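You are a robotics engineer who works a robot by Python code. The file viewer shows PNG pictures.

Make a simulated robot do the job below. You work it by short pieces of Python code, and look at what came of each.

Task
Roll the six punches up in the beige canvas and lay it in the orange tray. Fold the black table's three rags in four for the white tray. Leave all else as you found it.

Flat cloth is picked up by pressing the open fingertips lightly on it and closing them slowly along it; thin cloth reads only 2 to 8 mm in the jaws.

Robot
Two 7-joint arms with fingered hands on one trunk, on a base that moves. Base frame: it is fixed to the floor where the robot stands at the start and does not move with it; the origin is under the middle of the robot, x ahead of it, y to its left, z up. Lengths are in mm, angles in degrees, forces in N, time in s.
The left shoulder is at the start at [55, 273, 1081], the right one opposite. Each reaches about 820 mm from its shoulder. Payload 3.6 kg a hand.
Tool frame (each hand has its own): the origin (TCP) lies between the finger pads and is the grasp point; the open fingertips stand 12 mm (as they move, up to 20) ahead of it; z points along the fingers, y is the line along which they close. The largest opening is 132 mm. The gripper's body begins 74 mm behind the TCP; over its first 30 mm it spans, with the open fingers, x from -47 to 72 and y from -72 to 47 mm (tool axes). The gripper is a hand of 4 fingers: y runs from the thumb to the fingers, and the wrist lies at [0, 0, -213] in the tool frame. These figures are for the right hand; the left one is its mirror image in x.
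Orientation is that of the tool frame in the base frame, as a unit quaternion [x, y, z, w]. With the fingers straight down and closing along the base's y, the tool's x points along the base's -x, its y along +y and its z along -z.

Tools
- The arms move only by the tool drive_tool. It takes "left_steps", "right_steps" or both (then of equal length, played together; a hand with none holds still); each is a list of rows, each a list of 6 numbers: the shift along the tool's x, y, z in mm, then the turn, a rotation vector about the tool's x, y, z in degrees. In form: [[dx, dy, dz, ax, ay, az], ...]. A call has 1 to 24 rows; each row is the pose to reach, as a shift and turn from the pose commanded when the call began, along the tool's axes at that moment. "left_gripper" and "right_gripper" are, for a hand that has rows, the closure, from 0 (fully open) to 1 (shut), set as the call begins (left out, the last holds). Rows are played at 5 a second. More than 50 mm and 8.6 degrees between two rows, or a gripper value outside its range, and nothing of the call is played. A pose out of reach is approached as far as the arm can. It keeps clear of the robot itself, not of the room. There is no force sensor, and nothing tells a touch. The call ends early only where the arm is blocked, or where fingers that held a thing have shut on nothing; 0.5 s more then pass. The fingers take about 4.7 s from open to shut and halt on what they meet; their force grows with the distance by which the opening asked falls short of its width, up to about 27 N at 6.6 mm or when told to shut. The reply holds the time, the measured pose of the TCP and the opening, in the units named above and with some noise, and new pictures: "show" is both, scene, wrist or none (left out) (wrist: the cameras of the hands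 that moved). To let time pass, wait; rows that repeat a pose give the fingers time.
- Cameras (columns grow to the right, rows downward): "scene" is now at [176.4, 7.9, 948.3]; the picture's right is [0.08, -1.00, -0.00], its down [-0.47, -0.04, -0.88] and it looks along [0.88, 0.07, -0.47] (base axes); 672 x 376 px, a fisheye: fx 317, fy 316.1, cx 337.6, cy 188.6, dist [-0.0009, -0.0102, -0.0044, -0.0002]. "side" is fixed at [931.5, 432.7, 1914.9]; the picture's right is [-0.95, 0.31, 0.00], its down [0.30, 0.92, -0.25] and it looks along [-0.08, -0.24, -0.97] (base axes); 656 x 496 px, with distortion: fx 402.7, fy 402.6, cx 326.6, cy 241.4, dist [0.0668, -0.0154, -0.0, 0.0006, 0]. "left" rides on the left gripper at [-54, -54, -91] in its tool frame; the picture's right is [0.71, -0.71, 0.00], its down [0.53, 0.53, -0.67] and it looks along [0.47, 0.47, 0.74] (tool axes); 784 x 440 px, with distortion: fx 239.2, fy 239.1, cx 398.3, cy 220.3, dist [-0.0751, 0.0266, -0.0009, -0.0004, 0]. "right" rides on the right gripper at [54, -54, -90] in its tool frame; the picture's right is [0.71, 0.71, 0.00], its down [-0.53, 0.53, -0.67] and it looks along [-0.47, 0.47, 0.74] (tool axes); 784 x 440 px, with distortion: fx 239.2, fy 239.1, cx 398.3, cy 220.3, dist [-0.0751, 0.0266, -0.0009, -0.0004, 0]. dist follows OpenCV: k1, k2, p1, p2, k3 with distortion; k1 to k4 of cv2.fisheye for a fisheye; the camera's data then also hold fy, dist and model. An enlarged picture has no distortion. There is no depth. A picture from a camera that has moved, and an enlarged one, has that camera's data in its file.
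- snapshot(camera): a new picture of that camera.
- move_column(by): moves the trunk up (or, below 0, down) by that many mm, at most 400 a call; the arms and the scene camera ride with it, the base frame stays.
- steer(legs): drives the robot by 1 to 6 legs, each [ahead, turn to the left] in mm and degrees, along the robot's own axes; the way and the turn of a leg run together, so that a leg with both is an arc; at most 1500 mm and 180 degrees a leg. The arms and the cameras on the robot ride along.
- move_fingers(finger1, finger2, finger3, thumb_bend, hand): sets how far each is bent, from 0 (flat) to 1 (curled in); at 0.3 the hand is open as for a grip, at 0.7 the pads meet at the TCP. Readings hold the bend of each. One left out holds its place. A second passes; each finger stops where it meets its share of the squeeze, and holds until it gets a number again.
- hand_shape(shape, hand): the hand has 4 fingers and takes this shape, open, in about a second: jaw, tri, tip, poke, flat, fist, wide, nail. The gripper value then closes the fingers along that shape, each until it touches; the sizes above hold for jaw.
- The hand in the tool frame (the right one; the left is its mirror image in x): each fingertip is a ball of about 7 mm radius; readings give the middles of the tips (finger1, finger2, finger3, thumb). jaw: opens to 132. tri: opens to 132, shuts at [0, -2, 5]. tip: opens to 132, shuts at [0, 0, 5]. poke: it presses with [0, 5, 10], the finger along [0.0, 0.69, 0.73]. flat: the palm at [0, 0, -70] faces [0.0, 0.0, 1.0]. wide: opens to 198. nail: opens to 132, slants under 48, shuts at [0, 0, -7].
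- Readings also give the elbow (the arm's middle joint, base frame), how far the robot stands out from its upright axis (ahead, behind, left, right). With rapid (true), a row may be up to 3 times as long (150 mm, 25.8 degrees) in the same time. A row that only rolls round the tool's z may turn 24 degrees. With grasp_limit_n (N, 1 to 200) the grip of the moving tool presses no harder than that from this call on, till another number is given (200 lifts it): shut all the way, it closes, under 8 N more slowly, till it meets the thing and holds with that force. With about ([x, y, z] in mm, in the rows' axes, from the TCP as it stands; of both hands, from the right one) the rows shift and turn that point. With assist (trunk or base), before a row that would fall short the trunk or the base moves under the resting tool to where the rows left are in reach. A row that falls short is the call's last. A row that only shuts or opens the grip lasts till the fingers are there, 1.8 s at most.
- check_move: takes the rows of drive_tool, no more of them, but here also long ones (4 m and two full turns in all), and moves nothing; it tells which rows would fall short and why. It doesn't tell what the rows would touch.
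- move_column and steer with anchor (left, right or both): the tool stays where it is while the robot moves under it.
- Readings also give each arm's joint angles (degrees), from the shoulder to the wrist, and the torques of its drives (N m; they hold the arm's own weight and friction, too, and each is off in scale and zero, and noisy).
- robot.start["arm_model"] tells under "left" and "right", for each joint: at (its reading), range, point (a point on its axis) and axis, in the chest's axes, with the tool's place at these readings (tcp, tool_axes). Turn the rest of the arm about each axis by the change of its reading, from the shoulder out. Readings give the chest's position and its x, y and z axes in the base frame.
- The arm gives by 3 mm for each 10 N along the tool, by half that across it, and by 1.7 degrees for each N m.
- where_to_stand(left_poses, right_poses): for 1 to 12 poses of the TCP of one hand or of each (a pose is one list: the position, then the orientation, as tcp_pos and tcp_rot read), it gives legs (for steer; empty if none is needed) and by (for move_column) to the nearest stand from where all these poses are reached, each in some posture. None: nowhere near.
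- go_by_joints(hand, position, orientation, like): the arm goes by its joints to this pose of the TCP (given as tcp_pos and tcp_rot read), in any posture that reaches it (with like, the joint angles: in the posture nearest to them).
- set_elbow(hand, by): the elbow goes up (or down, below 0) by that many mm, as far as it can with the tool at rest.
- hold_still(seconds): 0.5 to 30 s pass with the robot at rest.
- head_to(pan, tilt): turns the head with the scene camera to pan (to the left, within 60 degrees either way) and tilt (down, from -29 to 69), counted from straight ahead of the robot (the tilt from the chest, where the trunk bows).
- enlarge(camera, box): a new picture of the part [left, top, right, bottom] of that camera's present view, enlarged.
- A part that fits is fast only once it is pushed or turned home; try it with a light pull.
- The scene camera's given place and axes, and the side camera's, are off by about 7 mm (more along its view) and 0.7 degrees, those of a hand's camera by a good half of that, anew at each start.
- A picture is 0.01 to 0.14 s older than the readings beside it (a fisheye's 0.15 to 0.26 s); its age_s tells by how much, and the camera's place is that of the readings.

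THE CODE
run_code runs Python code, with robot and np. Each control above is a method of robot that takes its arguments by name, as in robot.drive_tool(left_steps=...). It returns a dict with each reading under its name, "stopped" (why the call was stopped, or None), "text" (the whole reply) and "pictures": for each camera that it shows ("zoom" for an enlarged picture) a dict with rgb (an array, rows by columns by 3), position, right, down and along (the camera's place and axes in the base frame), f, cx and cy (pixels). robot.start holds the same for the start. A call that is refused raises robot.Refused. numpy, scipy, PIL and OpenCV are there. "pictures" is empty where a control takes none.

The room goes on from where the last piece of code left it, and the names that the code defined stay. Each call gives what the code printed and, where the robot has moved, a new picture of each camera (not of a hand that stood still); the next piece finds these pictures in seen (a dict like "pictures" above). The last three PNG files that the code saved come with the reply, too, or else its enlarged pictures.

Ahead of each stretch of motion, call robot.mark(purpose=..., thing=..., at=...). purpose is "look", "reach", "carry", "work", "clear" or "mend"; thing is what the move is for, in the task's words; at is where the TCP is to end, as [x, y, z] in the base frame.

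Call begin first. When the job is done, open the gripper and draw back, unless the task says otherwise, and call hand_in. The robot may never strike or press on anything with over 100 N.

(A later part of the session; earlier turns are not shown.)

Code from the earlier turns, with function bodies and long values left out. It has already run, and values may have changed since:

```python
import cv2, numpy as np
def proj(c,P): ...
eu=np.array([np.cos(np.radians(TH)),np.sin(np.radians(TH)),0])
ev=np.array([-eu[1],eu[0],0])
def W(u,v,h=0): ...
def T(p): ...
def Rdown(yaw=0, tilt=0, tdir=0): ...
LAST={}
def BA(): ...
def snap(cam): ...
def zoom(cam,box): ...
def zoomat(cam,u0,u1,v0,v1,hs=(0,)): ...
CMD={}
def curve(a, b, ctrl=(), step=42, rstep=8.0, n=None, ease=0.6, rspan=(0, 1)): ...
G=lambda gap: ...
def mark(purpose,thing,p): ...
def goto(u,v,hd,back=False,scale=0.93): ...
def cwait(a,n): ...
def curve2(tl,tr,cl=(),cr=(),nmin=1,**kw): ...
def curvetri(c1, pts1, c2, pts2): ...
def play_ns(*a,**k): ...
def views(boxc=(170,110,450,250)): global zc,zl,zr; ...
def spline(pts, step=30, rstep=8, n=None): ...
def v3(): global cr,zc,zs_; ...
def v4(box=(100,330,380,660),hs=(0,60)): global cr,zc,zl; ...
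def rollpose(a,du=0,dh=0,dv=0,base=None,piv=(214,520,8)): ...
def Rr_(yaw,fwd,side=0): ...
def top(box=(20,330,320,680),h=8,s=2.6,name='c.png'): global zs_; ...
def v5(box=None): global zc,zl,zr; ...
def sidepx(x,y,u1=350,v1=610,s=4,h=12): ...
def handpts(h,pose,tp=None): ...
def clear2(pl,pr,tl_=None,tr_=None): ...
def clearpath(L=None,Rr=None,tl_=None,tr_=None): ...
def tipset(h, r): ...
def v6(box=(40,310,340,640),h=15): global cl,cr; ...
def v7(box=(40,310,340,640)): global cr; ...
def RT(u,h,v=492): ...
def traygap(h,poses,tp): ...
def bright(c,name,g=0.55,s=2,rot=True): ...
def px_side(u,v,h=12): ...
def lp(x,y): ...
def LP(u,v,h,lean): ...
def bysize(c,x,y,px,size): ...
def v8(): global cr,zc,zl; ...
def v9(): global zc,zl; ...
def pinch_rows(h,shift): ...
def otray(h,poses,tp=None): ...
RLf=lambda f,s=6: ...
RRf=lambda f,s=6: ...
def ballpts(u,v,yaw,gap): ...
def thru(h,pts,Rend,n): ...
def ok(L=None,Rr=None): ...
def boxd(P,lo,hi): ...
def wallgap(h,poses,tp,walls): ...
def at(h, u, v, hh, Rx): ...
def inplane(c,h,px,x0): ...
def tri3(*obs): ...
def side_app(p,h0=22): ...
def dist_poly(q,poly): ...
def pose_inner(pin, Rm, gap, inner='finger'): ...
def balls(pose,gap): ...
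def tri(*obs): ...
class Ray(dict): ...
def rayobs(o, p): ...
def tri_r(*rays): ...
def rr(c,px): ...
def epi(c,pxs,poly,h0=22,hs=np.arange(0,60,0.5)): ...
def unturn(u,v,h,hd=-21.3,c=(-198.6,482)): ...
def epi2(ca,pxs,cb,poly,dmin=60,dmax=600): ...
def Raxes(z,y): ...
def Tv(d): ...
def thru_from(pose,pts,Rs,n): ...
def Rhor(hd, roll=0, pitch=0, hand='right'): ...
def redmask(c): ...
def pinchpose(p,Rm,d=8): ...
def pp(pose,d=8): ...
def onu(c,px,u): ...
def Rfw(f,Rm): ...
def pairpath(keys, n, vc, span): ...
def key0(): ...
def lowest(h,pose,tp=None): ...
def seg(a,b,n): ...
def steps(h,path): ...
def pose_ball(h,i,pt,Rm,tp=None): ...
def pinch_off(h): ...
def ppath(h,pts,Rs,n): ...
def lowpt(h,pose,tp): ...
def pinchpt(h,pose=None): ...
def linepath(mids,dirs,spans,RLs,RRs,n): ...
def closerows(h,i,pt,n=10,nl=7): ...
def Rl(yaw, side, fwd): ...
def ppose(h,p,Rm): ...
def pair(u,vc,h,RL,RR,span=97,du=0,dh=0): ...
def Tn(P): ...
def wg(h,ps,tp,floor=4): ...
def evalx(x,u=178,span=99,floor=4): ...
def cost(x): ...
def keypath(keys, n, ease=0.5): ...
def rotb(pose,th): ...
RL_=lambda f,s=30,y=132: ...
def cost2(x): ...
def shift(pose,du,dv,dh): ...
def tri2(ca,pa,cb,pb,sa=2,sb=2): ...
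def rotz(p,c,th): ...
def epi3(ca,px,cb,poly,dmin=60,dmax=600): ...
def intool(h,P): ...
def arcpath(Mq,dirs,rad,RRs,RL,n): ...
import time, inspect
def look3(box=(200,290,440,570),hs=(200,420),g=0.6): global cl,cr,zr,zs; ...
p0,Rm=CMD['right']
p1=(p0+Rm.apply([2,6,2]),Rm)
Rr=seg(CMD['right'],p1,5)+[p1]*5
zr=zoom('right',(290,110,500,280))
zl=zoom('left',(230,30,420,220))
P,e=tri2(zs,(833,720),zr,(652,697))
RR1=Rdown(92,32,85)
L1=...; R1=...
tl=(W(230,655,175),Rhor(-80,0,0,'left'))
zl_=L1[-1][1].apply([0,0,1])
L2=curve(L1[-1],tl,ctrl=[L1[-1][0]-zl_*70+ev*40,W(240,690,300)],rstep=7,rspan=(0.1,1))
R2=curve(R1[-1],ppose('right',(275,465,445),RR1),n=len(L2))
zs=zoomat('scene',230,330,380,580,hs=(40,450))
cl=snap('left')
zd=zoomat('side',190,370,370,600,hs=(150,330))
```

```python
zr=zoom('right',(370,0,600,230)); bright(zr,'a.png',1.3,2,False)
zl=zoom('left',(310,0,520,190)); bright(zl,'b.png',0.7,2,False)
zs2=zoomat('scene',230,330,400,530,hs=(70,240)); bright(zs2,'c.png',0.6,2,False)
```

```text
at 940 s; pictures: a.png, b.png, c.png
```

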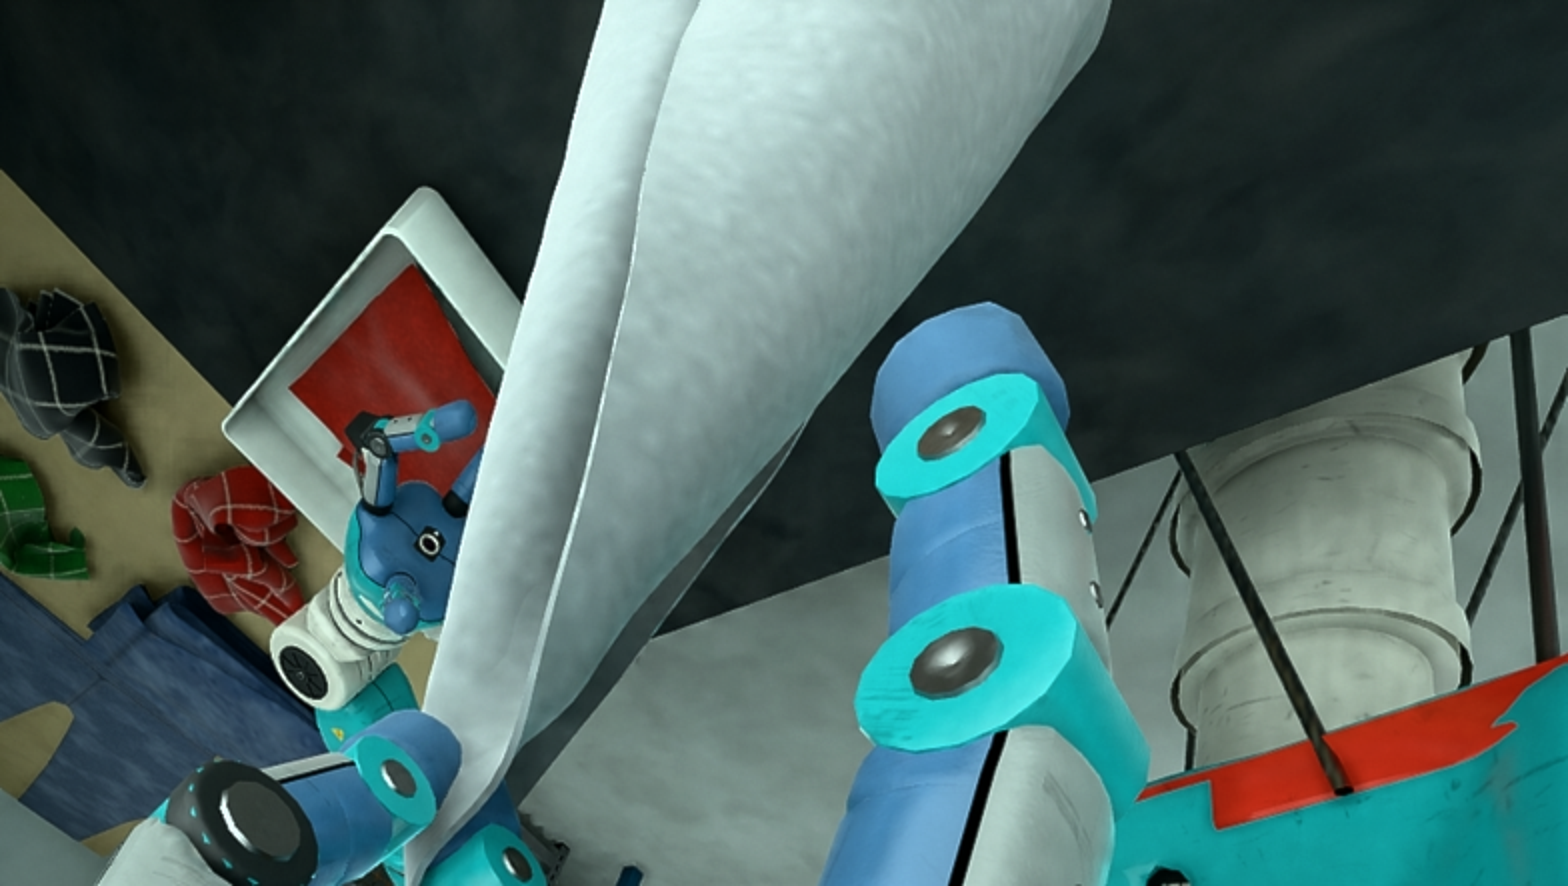

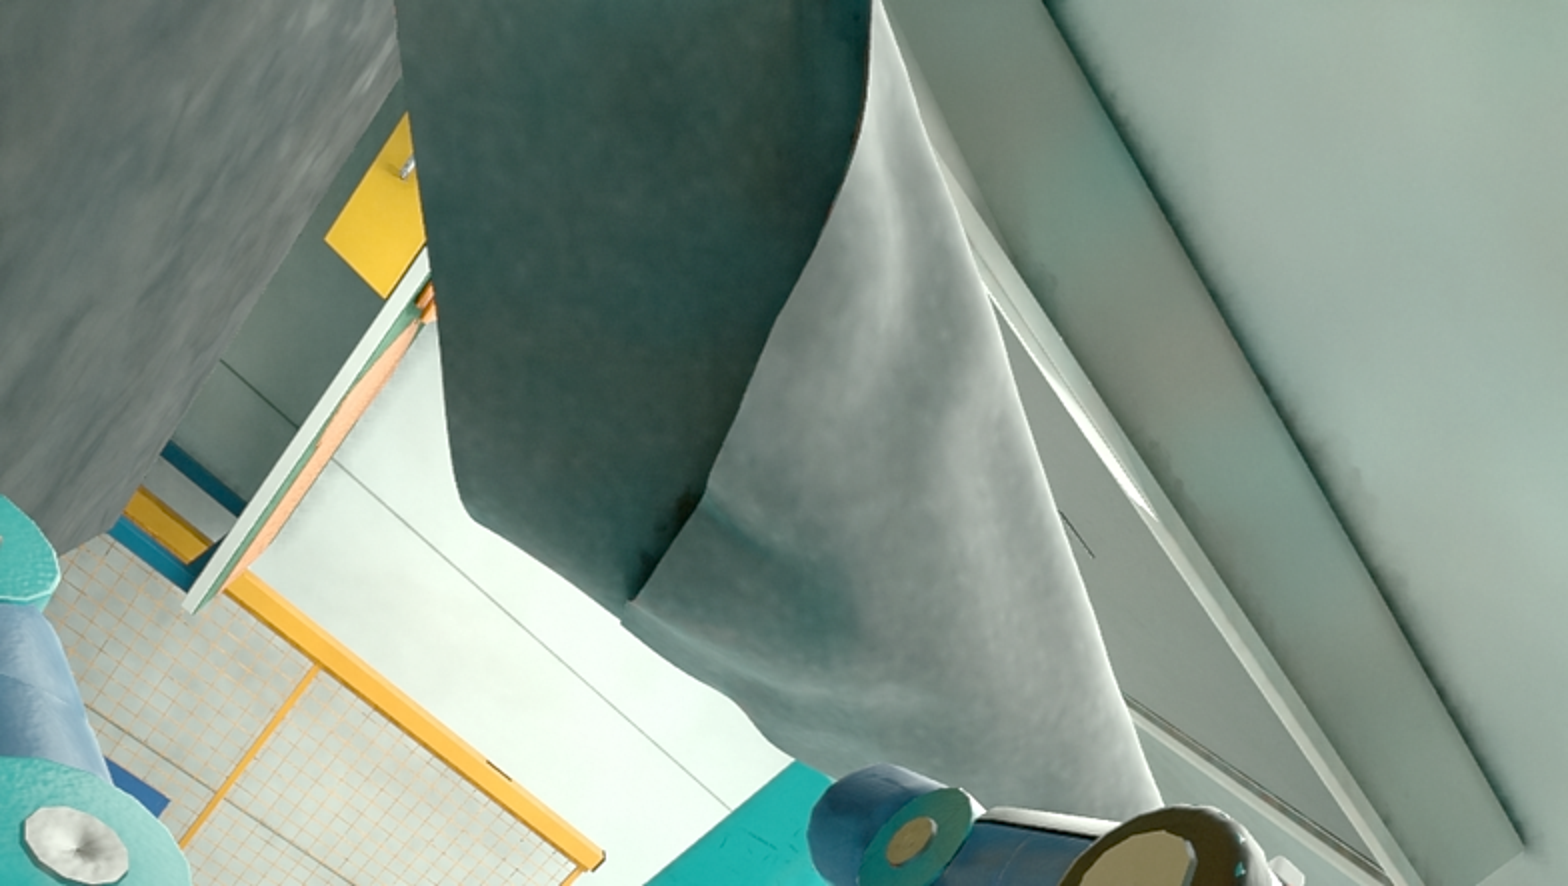

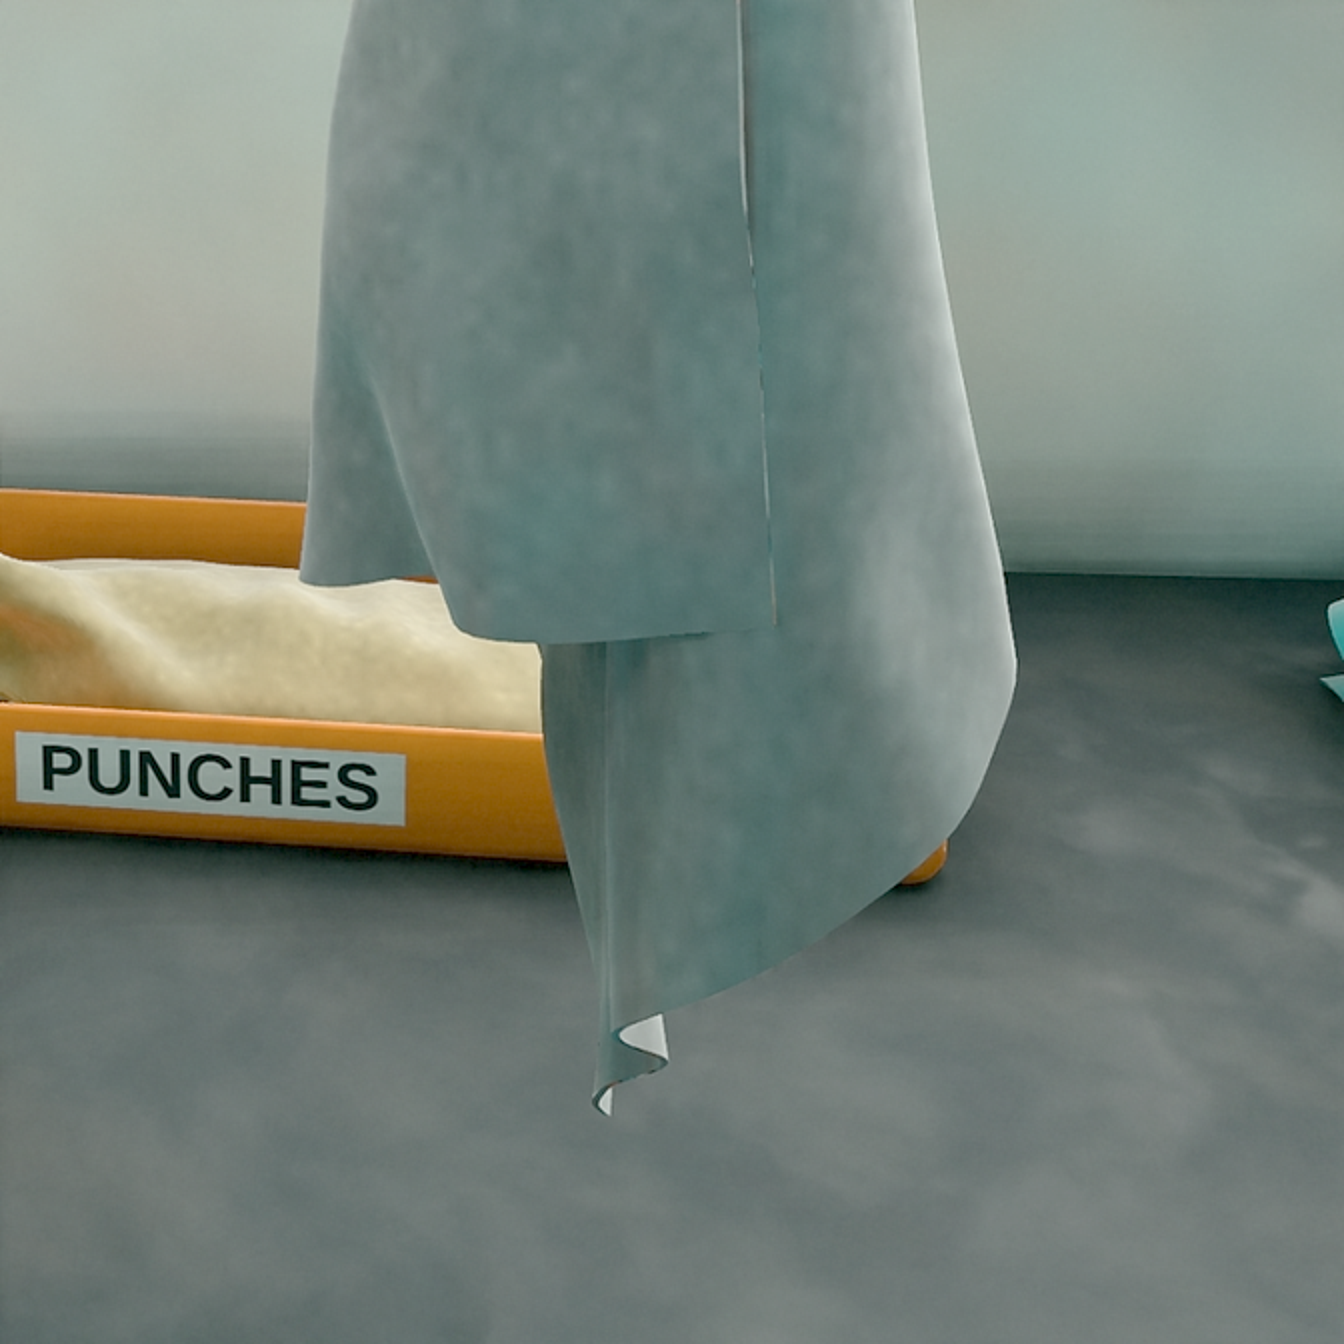

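```python
k4side=np.array([(615,160),(585,193),(560,232),(520,320),(503,400),(495,465)])/2
print('K4 hem'); epi2(zr,np.array([(580,490),(615,350),(640,200),(670,70),(698,3)])/2,zd,k4side,80,420)
k2low=np.array([(775,627),(700,633),(560,642),(470,635),(450,615),(435,578),(380,583),(303,582)])/2
print('K2 lower edge'); epi2(zl,np.array([(622,622),(635,600),(670,545),(705,490),(745,395),(780,315),(830,210),(862,120),(872,10)])/2,zs2,k2low,120,330)
print('middle bend', tri2(zs2,(1016,670),zl,(465,508)))
o,d=rr(zs2,np.array((775,627))/2)
for u in range(235,300,10):
    t=(u-T(o)[0])/(d@eu); P=o+t*d; print(T(P),(proj(zr,P)*2).round(),(proj(zl,P)*2).round(),(proj(zd,P)*2).round())
```

```text
K4 hem
[290. 245.] 0.3 [291.1 442.5 412. ]
[307.5 175. ] 0.2 [297.1 441.9 389.1]
[320. 100.] 0.1 [304.5 445.8 355.6]
[335.  35.] 0.1 [310.9 451.9 313.5]
[349.    1.5] 0.0 [313.  455.8 281.8]
K2 lower edge
[311. 311.] 0.1 [230.2 484.3 176.1]
[317.5 300. ] 0.6 [236.4 485.8 174.6]
[335.  272.5] 0.6 [251.6 488.5 171.8]
[352.5 245. ] 3.2 [265.8 508.8 165.8]
[372.5 197.5] 10.3 [283.9 510.7 159.2]
[390.  157.5] 16.1 [298.1 512.3 154.3]
[415. 105.] 24.4 [315.7 513.9 148.9]
[431.  60.] 25.3 [328.1 515.1 143.3]
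[436.   5.] 13.2 [338.7 515.1 133.6]
middle bend (array([222.7, 412.5, 153.9]), [20.2, 20.2])
[235.  443.2 175.5] [1008.   93.] [623. 571.] [724. 454.]
[245.  441.4 170.3] [1003.   44.] [632. 527.] [691. 457.]
[255.  439.7 165.1] [999.  -8.] [643. 482.] [659. 460.]
[265.  437.9 159.9] [995. -61.] [653. 436.] [627. 463.]
[275.  436.2 154.7] [ 990. -116.] [664. 389.] [595. 465.]
[285.  434.4 149.5] [ 986. -173.] [675. 340.] [563. 468.]
[295.  432.7 144.3] [ 981. -231.] [687. 289.] [532. 471.]
at 940 s; pictures: none, as the robot has not moved
```

```python
tr=ppose('right',(280,480,447),Rdown(178,20,125)); tl=(W(205,615,182),Rhor(-55,0,-8,'left'))
L,Rr=curve2(tl,tr,rstep=6.5)
s=ok(L,Rr); print(len(L),s[:200],[int(wg('left',p,LAST['left_fingertips'])) for p in L])
if s.startswith('every'):
    mark('reach','grey rag: second corner',tl[0]); play_ns(L,Rr,gl=G(30)); time.sleep(2.8)
    zs2=zoomat('scene',220,330,440,600,hs=(90,250)); bright(zs2,'a.png',0.6,2,False)
    zl=zoom('left',(290,20,520,250)); bright(zl,'b.png',0.7,2,False)
    zd=zoomat('side',190,370,420,630,hs=(150,330)); bright(zd,'c.png',0.8,2,False)
```

```text
15 right hand would fall short: row 15 (row 15: joint 6, 7 at its end (1 is at the shoulder); short by 4.0 mm and 8.0 degrees; another posture of the arm reaches the last pose; with assist the robot look [48, 49, 51, 53, 55, 53, 51, 50, 48, 46, 45, 44, 42, 41, 41]
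at 940 s; pictures: scene, side
```

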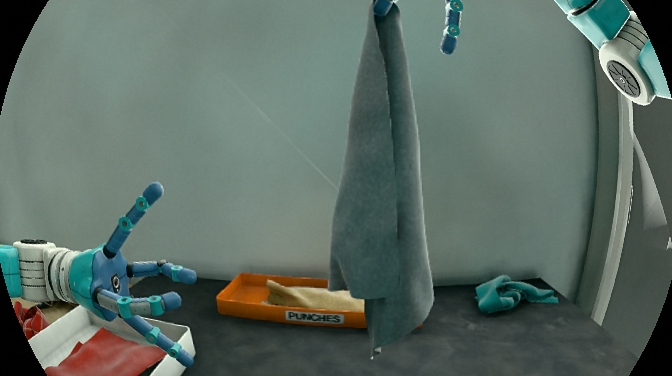

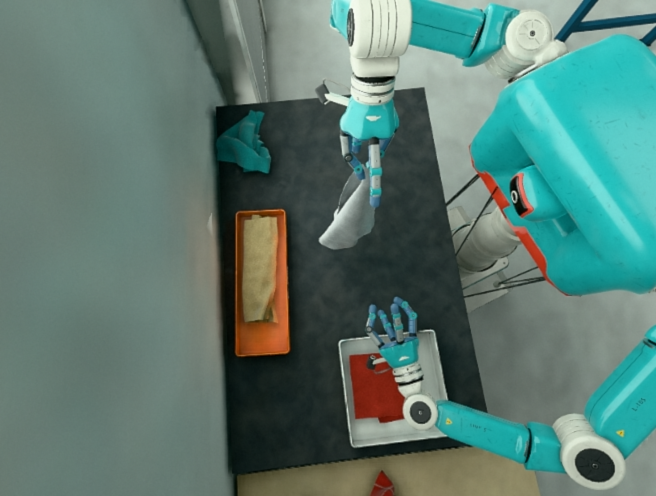

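```python
def chk(h,poses):
    s=ok(poses,None) if h=='left' else ok(None,poses)
    return s.split('\n')[0][:230]
a0=ppose('right',(280,480,447),Rdown(160,25,100))
for yaw in (200,225,250):
    for pos,tl_,td in (((200,330,310),25,70),((200,330,310),40,60),((200,330,310),40,20)):
        b=ppose('right',pos,Rdown(yaw,tl_,td))
        path=seg(CMD['right'],a0,4)+seg(a0,b,6)+seg(b,shift(b,110,0,-160),3)+seg(shift(b,110,0,-160),shift(b,0,0,-270),3)
        print(yaw,tl_,td,chk('right',path))
```

```text
200 25 70 right hand would fall short: row 8, 9, 10, 11, 12, 13, 14, 15, 16 (row 8: joint 6, 7 at its end (1 is at the shoulder); short by 29.0 mm and 6.0 degrees; another posture of the arm reaches the last pose; with assist the robot look
200 40 60 right hand would fall short: row 8, 9, 10, 11, 12, 13, 14, 15, 16 (row 8: joint 6, 7 at its end (1 is at the shoulder); short by 25.0 mm and 6.0 degrees; another posture of the arm reaches the last pose; with assist the robot look
200 40 20 right hand would fall short: row 9, 10, 11, 12, 13, 14, 15, 16 (row 9: joint 4, 7 at its end (1 is at the shoulder); short by 7.0 mm and 2.0 degrees; the last pose is in reach with the trunk moved by 50.0 mm; with assist the robot
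225 25 70 right hand would fall short: row 6, 7, 8, 9, 10, 11, 12, 13, 14, 15, 16 (row 6: joint 6, 7 at its end (1 is at the shoulder); short by 9.0 mm and 3.0 degrees; another posture of the arm reaches the last pose; with assist the robot
225 40 60 right hand would fall short: row 6, 7, 8, 9, 10, 11, 12, 13, 14, 15, 16 (row 6: joint 6, 7 at its end (1 is at the shoulder); short by 5.0 mm and 2.0 degrees; another posture of the arm reaches the last pose; with assist the robot
225 40 20 right hand would fall short: row 6, 7, 8, 9, 10, 11, 12, 13, 14, 15, 16 (row 6: joint 6, 7 at its end (1 is at the shoulder); short by 3.0 mm and 1.0 degrees; the last pose is in reach with the trunk moved by 50.0 mm; with assist 
250 25 70 right hand would fall short: row 6, 7, 8, 9, 10, 11, 12, 13, 14, 15, 16 (row 6: joint 6, 7 at its end (1 is at the shoulder); short by 33.0 mm and 14.0 degrees; another posture of the arm reaches the last pose; with assist the rob
250 40 60 right hand would fall short: row 6, 7, 8, 9, 10, 11, 12, 13, 14, 15, 16 (row 6: joint 6, 7 at its end (1 is at the shoulder); short by 30.0 mm and 13.0 degrees; another posture of the arm reaches the last pose; with assist the rob
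250 40 20 right hand would fall short: row 6, 7, 8, 9, 10, 11, 12, 13, 14, 15, 16 (row 6: joint 6, 7 at its end (1 is at the shoulder); short by 30.0 mm and 15.0 degrees; the last pose is in reach with the trunk moved by 50.0 mm; with assis
at 940 s; pictures: scene, side
```

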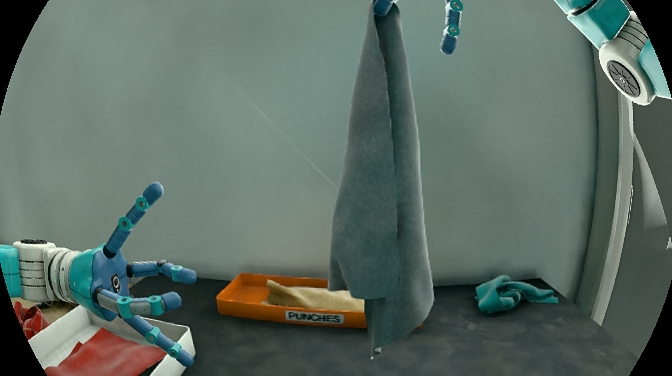

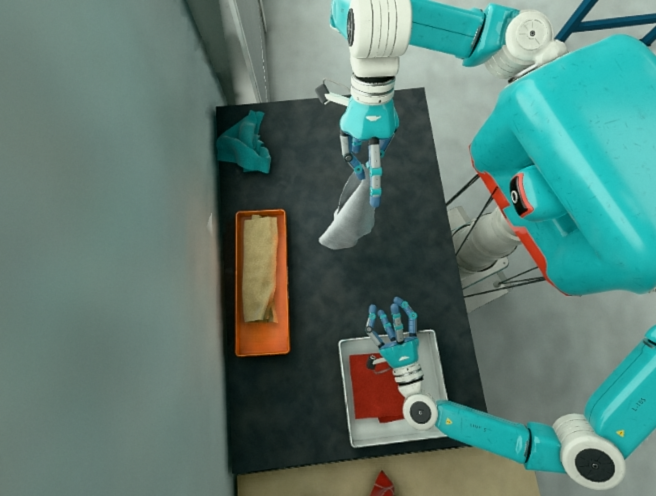

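```python
n=26; Rr=[]
for x in np.linspace(0,1,n+1)[1:]:
    x=0.4*x+0.6*(3*x*x-2*x**3)
    Rr.append(ppose('right',(275+5*x,465+10*x,445+2*x),Rdown(92-242*x,32-8*x,85-40*x)))
print(steps('right',Rr))
n=36; Rr=[]
for x in np.linspace(0,1,n+1)[1:]:
    x=0.6*x+0.4*(3*x*x-2*x**3)
    Rr.append(ppose('right',(275+5*x,465+10*x,445+2*x),Rdown(92-242*x,32-8*x,85-40*x)))
print(steps('right',Rr)); print(chk('right',Rr[2::3]))
tl=(W(205,620,182),Rhor(-55,0,-8,'left'))
```

```text
(np.float64(0.6), np.float64(11.9))
(np.float64(0.4), np.float64(7.9))
right hand would fall short: row 9, 10, 11, 12 (row 9: joint 6, 7 at its end (1 is at the shoulder); short by 1.0 mm and 90.0 degrees; another posture of the arm reaches the last pose; with assist the robot looks for a place from
at 940 s; pictures: scene, side
```

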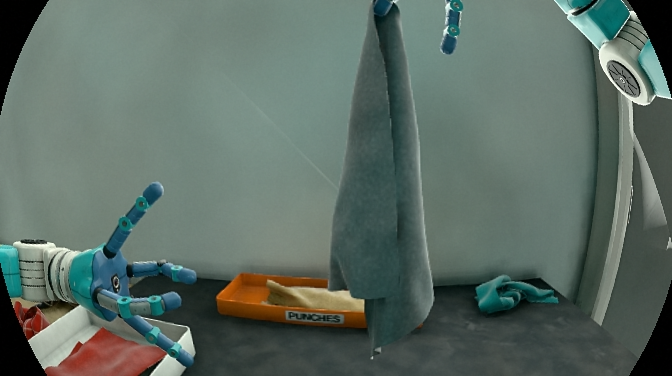

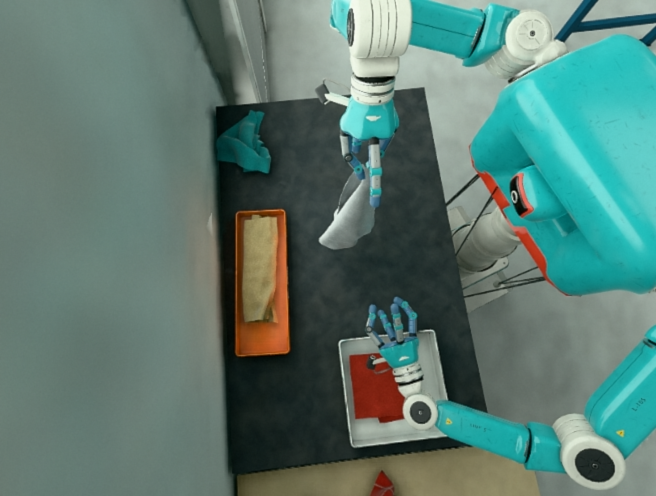

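```python
def spin(x): return ppose('right',(275+5*x,465+10*x,445+2*x),Rdown(92-242*x,32-8*x,85-40*x))
xs=np.linspace(0,1,20)[1:]; xs=0.55*(0.5*xs+0.5*(3*xs**2-2*xs**3))
Rr=[spin(x) for x in xs]; L=curve(CMD['left'],tl,n=len(Rr))
s=ok(L,Rr); print(steps('right',Rr),s[:100])
if s.startswith('every') and steps('right',Rr)[1]<8.6:
    mark('reach','grey rag: second corner',tl[0]); play_ns(L,Rr,gl=G(30)); time.sleep(2.8)
    zs2=zoomat('scene',220,330,420,600,hs=(90,250)); bright(zs2,'a.png',0.6,2,False)
    zl=zoom('left',(290,20,520,250)); bright(zl,'b.png',0.7,2,False)
    zd=zoomat('side',190,370,400,630,hs=(150,330)); bright(zd,'c.png',0.8,2,False)
```

```text
(np.float64(0.5), np.float64(8.6)) every row is in reach
left fingertips at the last pose, as now bent (base frame): [[751.0, 367.0, 93
at 940 s; pictures: scene, side
```

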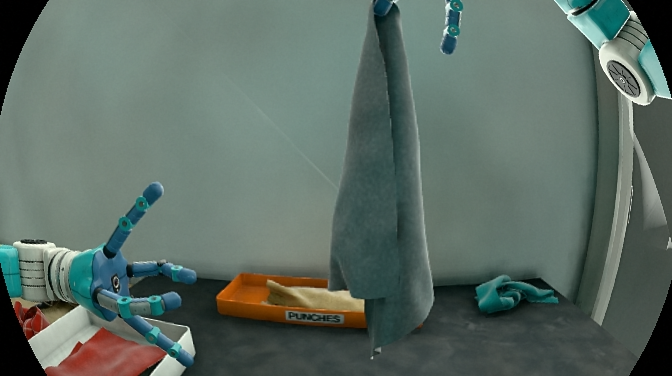

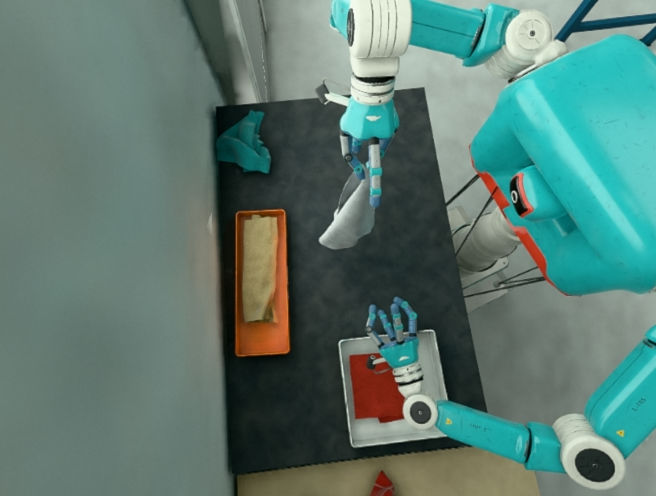

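```python
xs=np.linspace(0,1,21)[1:]; xs=0.55*(0.55*xs+0.45*(3*xs**2-2*xs**3))
Rr=[spin(x) for x in xs]; L=curve(CMD['left'],tl,n=len(Rr)); print(steps('right',Rr))
mark('reach','grey rag: second corner',tl[0]); play_ns(L,Rr,gl=G(30)); time.sleep(2.8)
zs2=zoomat('scene',220,330,420,600,hs=(90,250)); bright(zs2,'a.png',0.6,2,False)
zl=zoom('left',(290,20,520,250)); bright(zl,'b.png',0.7,2,False)
zd=zoomat('side',190,370,400,630,hs=(150,330)); bright(zd,'c.png',0.8,2,False)
```

```text
(np.float64(0.5), np.float64(8.0))
left tcp [205.4 620.9 182.4] err [0.4 0.9 0.4] rot err 0.2 gap 29.6 tip h [ 86.2 183.3 272.8 183.6] q [ 32.  41. -52. 105. -16.  20. -24.]
right tcp [276.4 468.9 453.8] err [-0.1  1.6 -0. ] rot err 0.3 gap 0.0 tip h [458.5 446.2 441.8 446.8] q [ 95.  57. -43. 102. 100. -97.  43.]
at 950 s; pictures: scene, right, left, side, a.png, b.png, c.png
```

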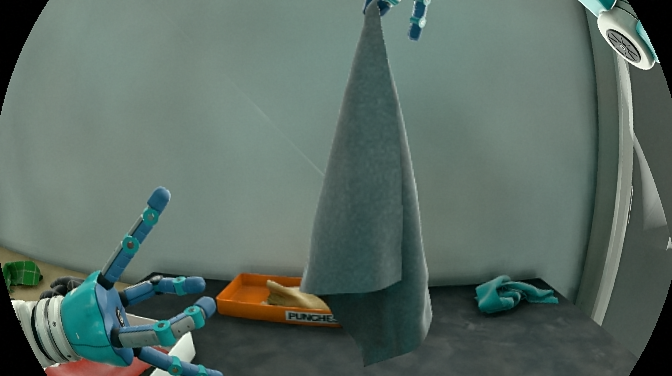

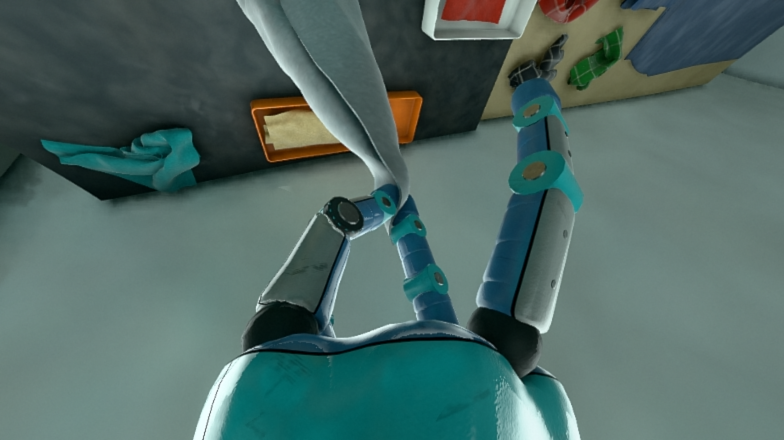

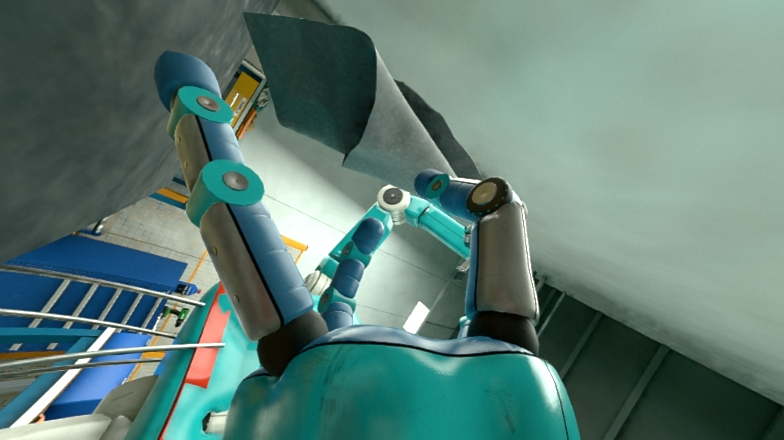

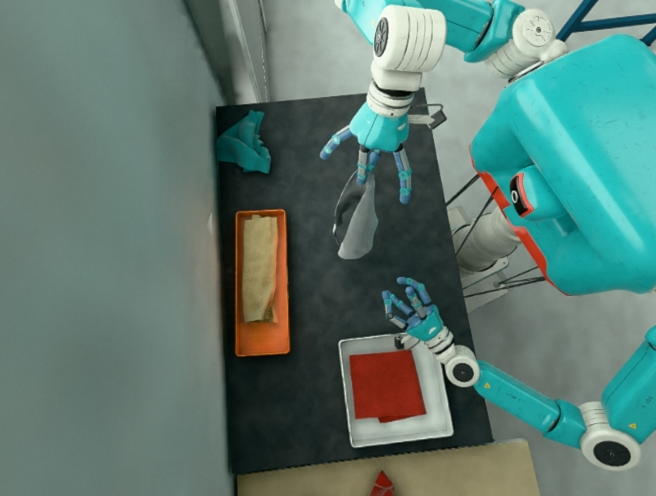

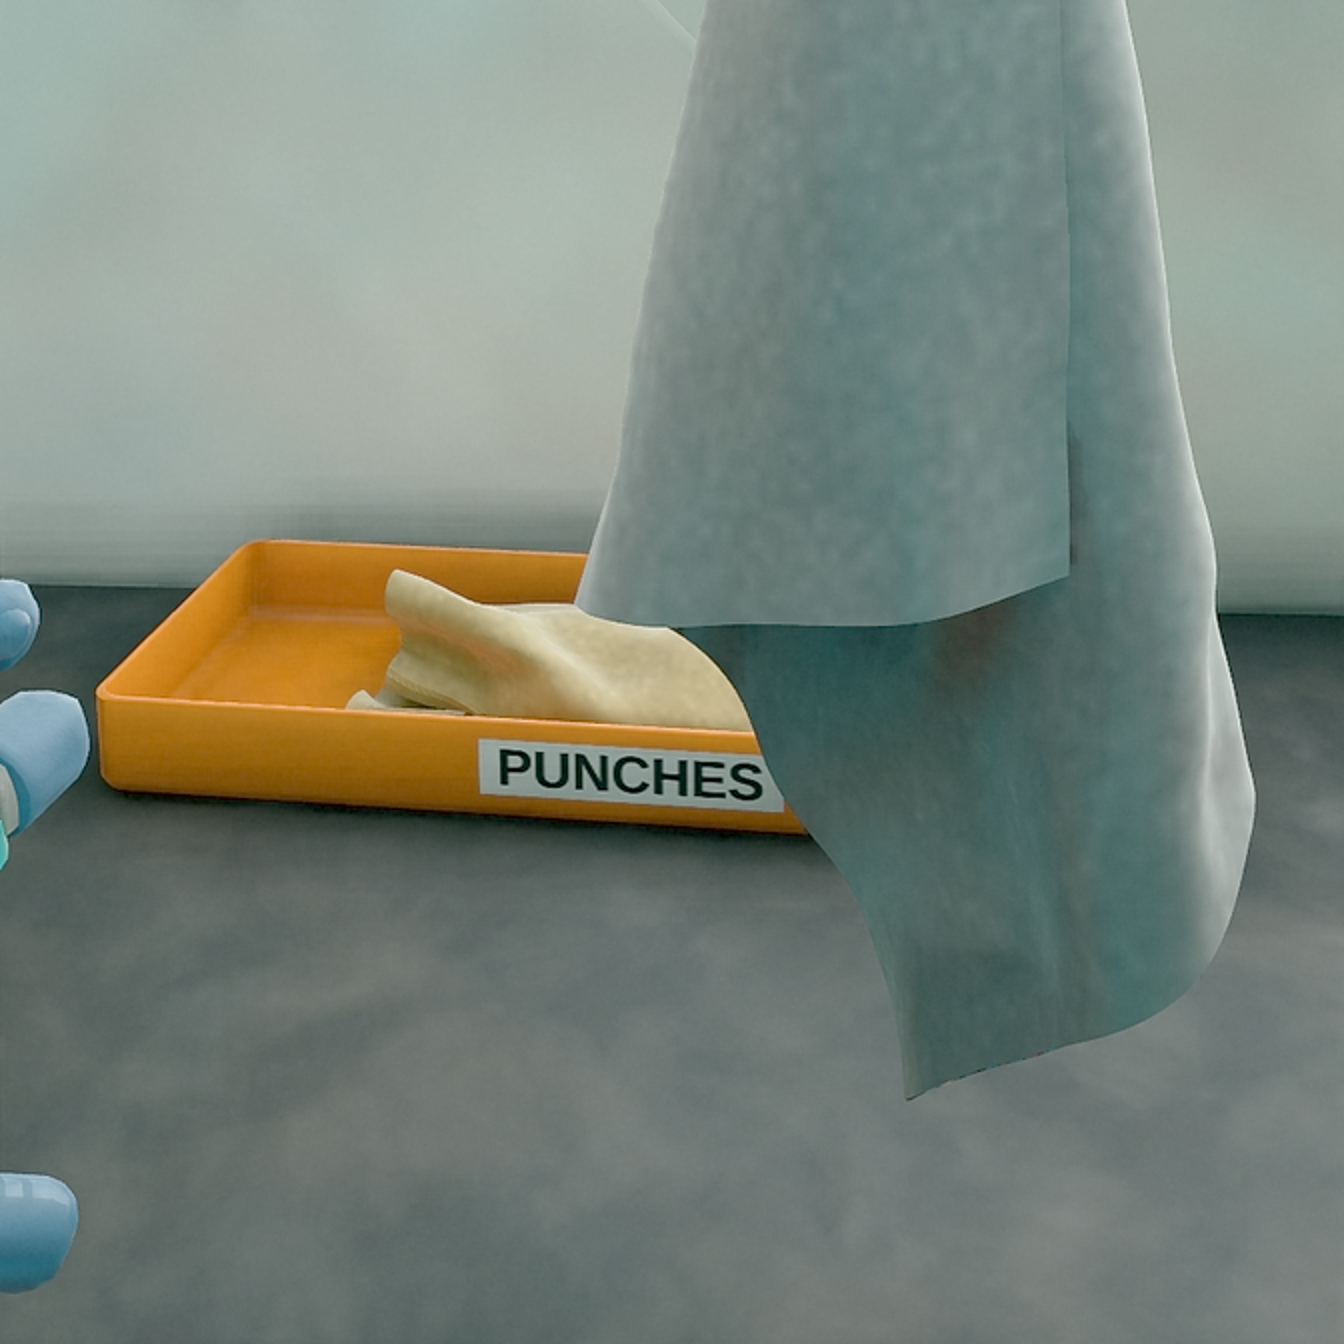

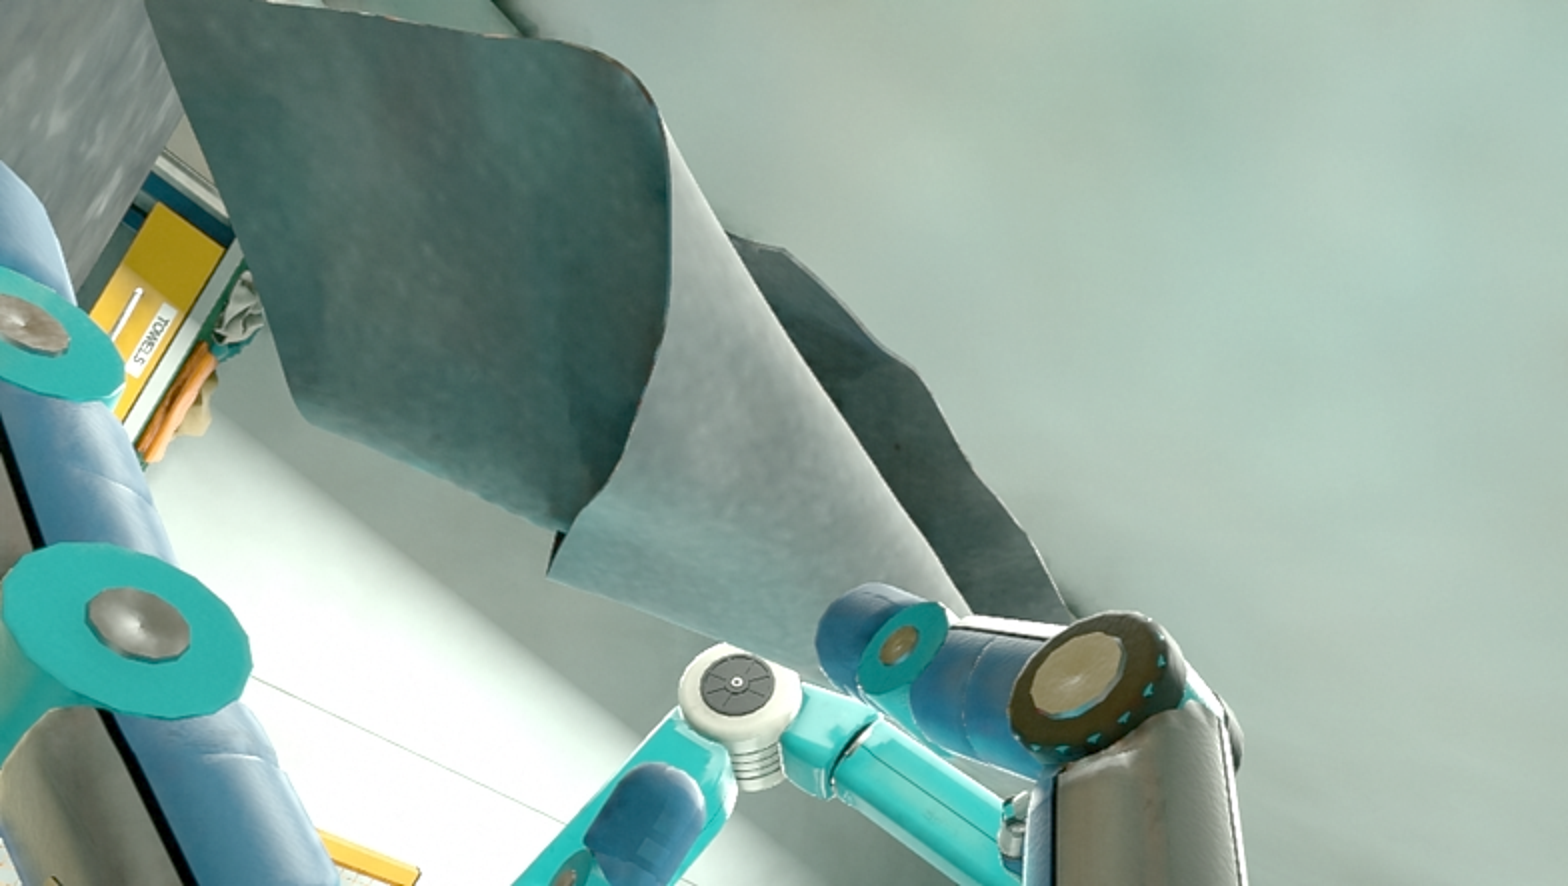

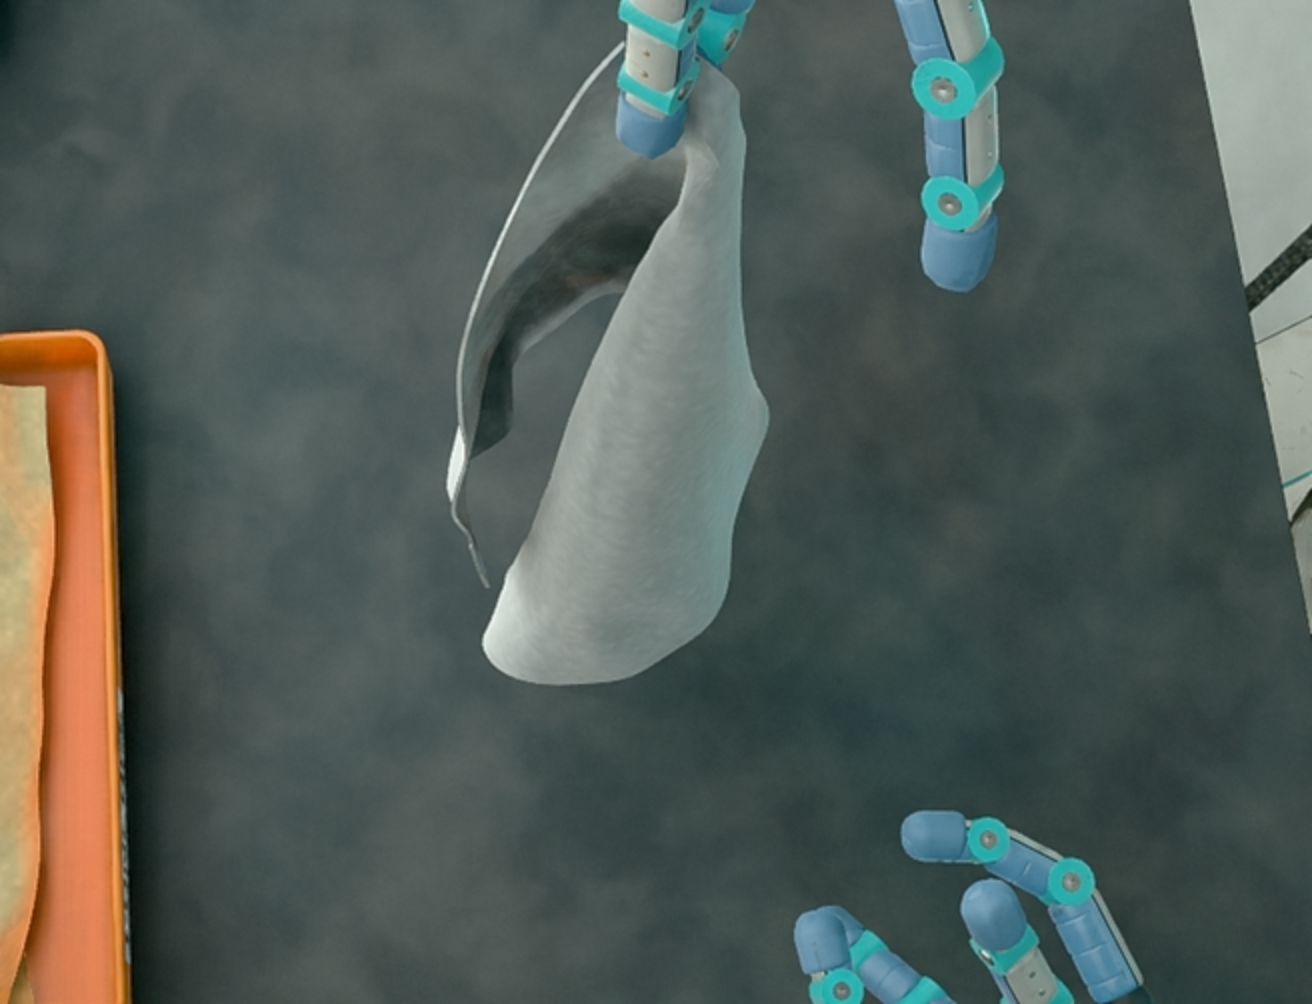

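```python
low=np.array([(1068,576),(1000,600),(920,624),(800,625),(680,628),(600,618),(578,605)])/2
epi2(zl,np.array([(556,533),(548,575),(575,520),(610,480),(640,400),(665,310),(670,200),(650,100)])/2,zs2,low,80,330)
print('K3',tri2(zs2,(908,1100),snap('left'),(243*2,13*2)))
print('K2 tip',tri2(zl,(783,250),zd,(487,585)))
k2=np.array([(487,585),(470,545),(452,510),(462,430),(462,360),(490,265),(530,180),(580,95)])/2
epi2(zl,np.array([(783,250),(830,290),(870,335),(915,368),(960,440),(1030,535)])/2,zd,k2,80,330)
lobe=np.array([(505,580),(483,640),(500,672),(560,685),(630,677),(700,632),(728,585),(735,520),(768,420)])/2
epi2(zl,np.array([(540,38),(620,65),(660,120),(670,200),(665,310),(640,400),(610,480),(548,575)])/2,zd,lobe,80,330)
```

```text
[278.  266.5] 0.2 [229.4 482.3 183.5]
[274.  287.5] 0.1 [219.1 478.2 188.7]
[287.5 260. ] 0.2 [232.9 499.3 180.8]
[305. 240.] 0.0 [242.2 520.1 176.6]
[320. 200.] 0.1 [258.  529.5 170.2]
[332.5 155. ] 0.3 [274.3 534.2 163.6]
[335. 100.] 0.0 [291.3 534.  153.3]
[325.  50.] 0.0 [308.5 522.  142.6]
K3 (array([275.7, 467.4,  59.1]), [2.7, 2.7])
K2 tip (array([315. , 512.3, 185.7]), [1.3, 1.3])
[391.5 125. ] 0.0 [321.7 497.  191. ]
[415. 145.] 0.0 [324.8 495.6 208.3]
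[435.  167.5] 0.1 [325.5 494.4 226.1]
[457.5 184. ] 0.0 [326.5 499.3 241.4]
[480. 220.] 0.2 [325.  494.3 271.7]
[515.  267.5] 6.2 [322.1 492.8 318.8]
[270.  19.] 0.2 [309.1 504.1 121.6]
[310.   32.5] 0.1 [313.2 513.4 135.6]
[330.  60.] 0.0 [299.5 536.8 143.7]
[335. 100.] 0.3 [288.4 540.2 152. ]
[332.5 155. ] 0.2 [271.6 541.5 161.6]
[320. 200.] 0.2 [256.4 535.1 168.5]
[305. 240.] 0.2 [241.8 522.  176. ]
[274.  287.5] 3.7 [219.7 470.1 191.2]
at 950 s; pictures: none, as the robot has not moved
```

```python
xs=np.linspace(0,1,18)[1:]; xs=0.55+0.46*(0.55*xs+0.45*(3*xs**2-2*xs**3))
Rr=[spin(x) for x in xs]; s=chk('right',Rr); print(steps('right',Rr),s)
if s.startswith('every'):
    mark('reach','grey rag: second corner',Rr[-1][0]); play_ns(None,Rr); time.sleep(2.8)
    zs2=zoomat('scene',220,330,420,600,hs=(90,250)); bright(zs2,'a.png',0.6,2,False)
    zl=zoom('left',(290,20,520,250)); bright(zl,'b.png',0.7,2,False)
    zd=zoomat('side',190,370,400,630,hs=(150,330)); bright(zd,'c.png',0.8,2,False)
```

```text
(np.float64(0.8), np.float64(7.9)) every row is in reach
right tcp [278.4 473.7 453.9] err [ 0.2  1.  -0.6] rot err 0.2 gap 0.0 tip h [478.8 444.4 420.8 448.6] q [104.  56. -54. 101. 100. -98. 154.]
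at 954 s; pictures: scene, right, side, a.png, b.png, c.png
```

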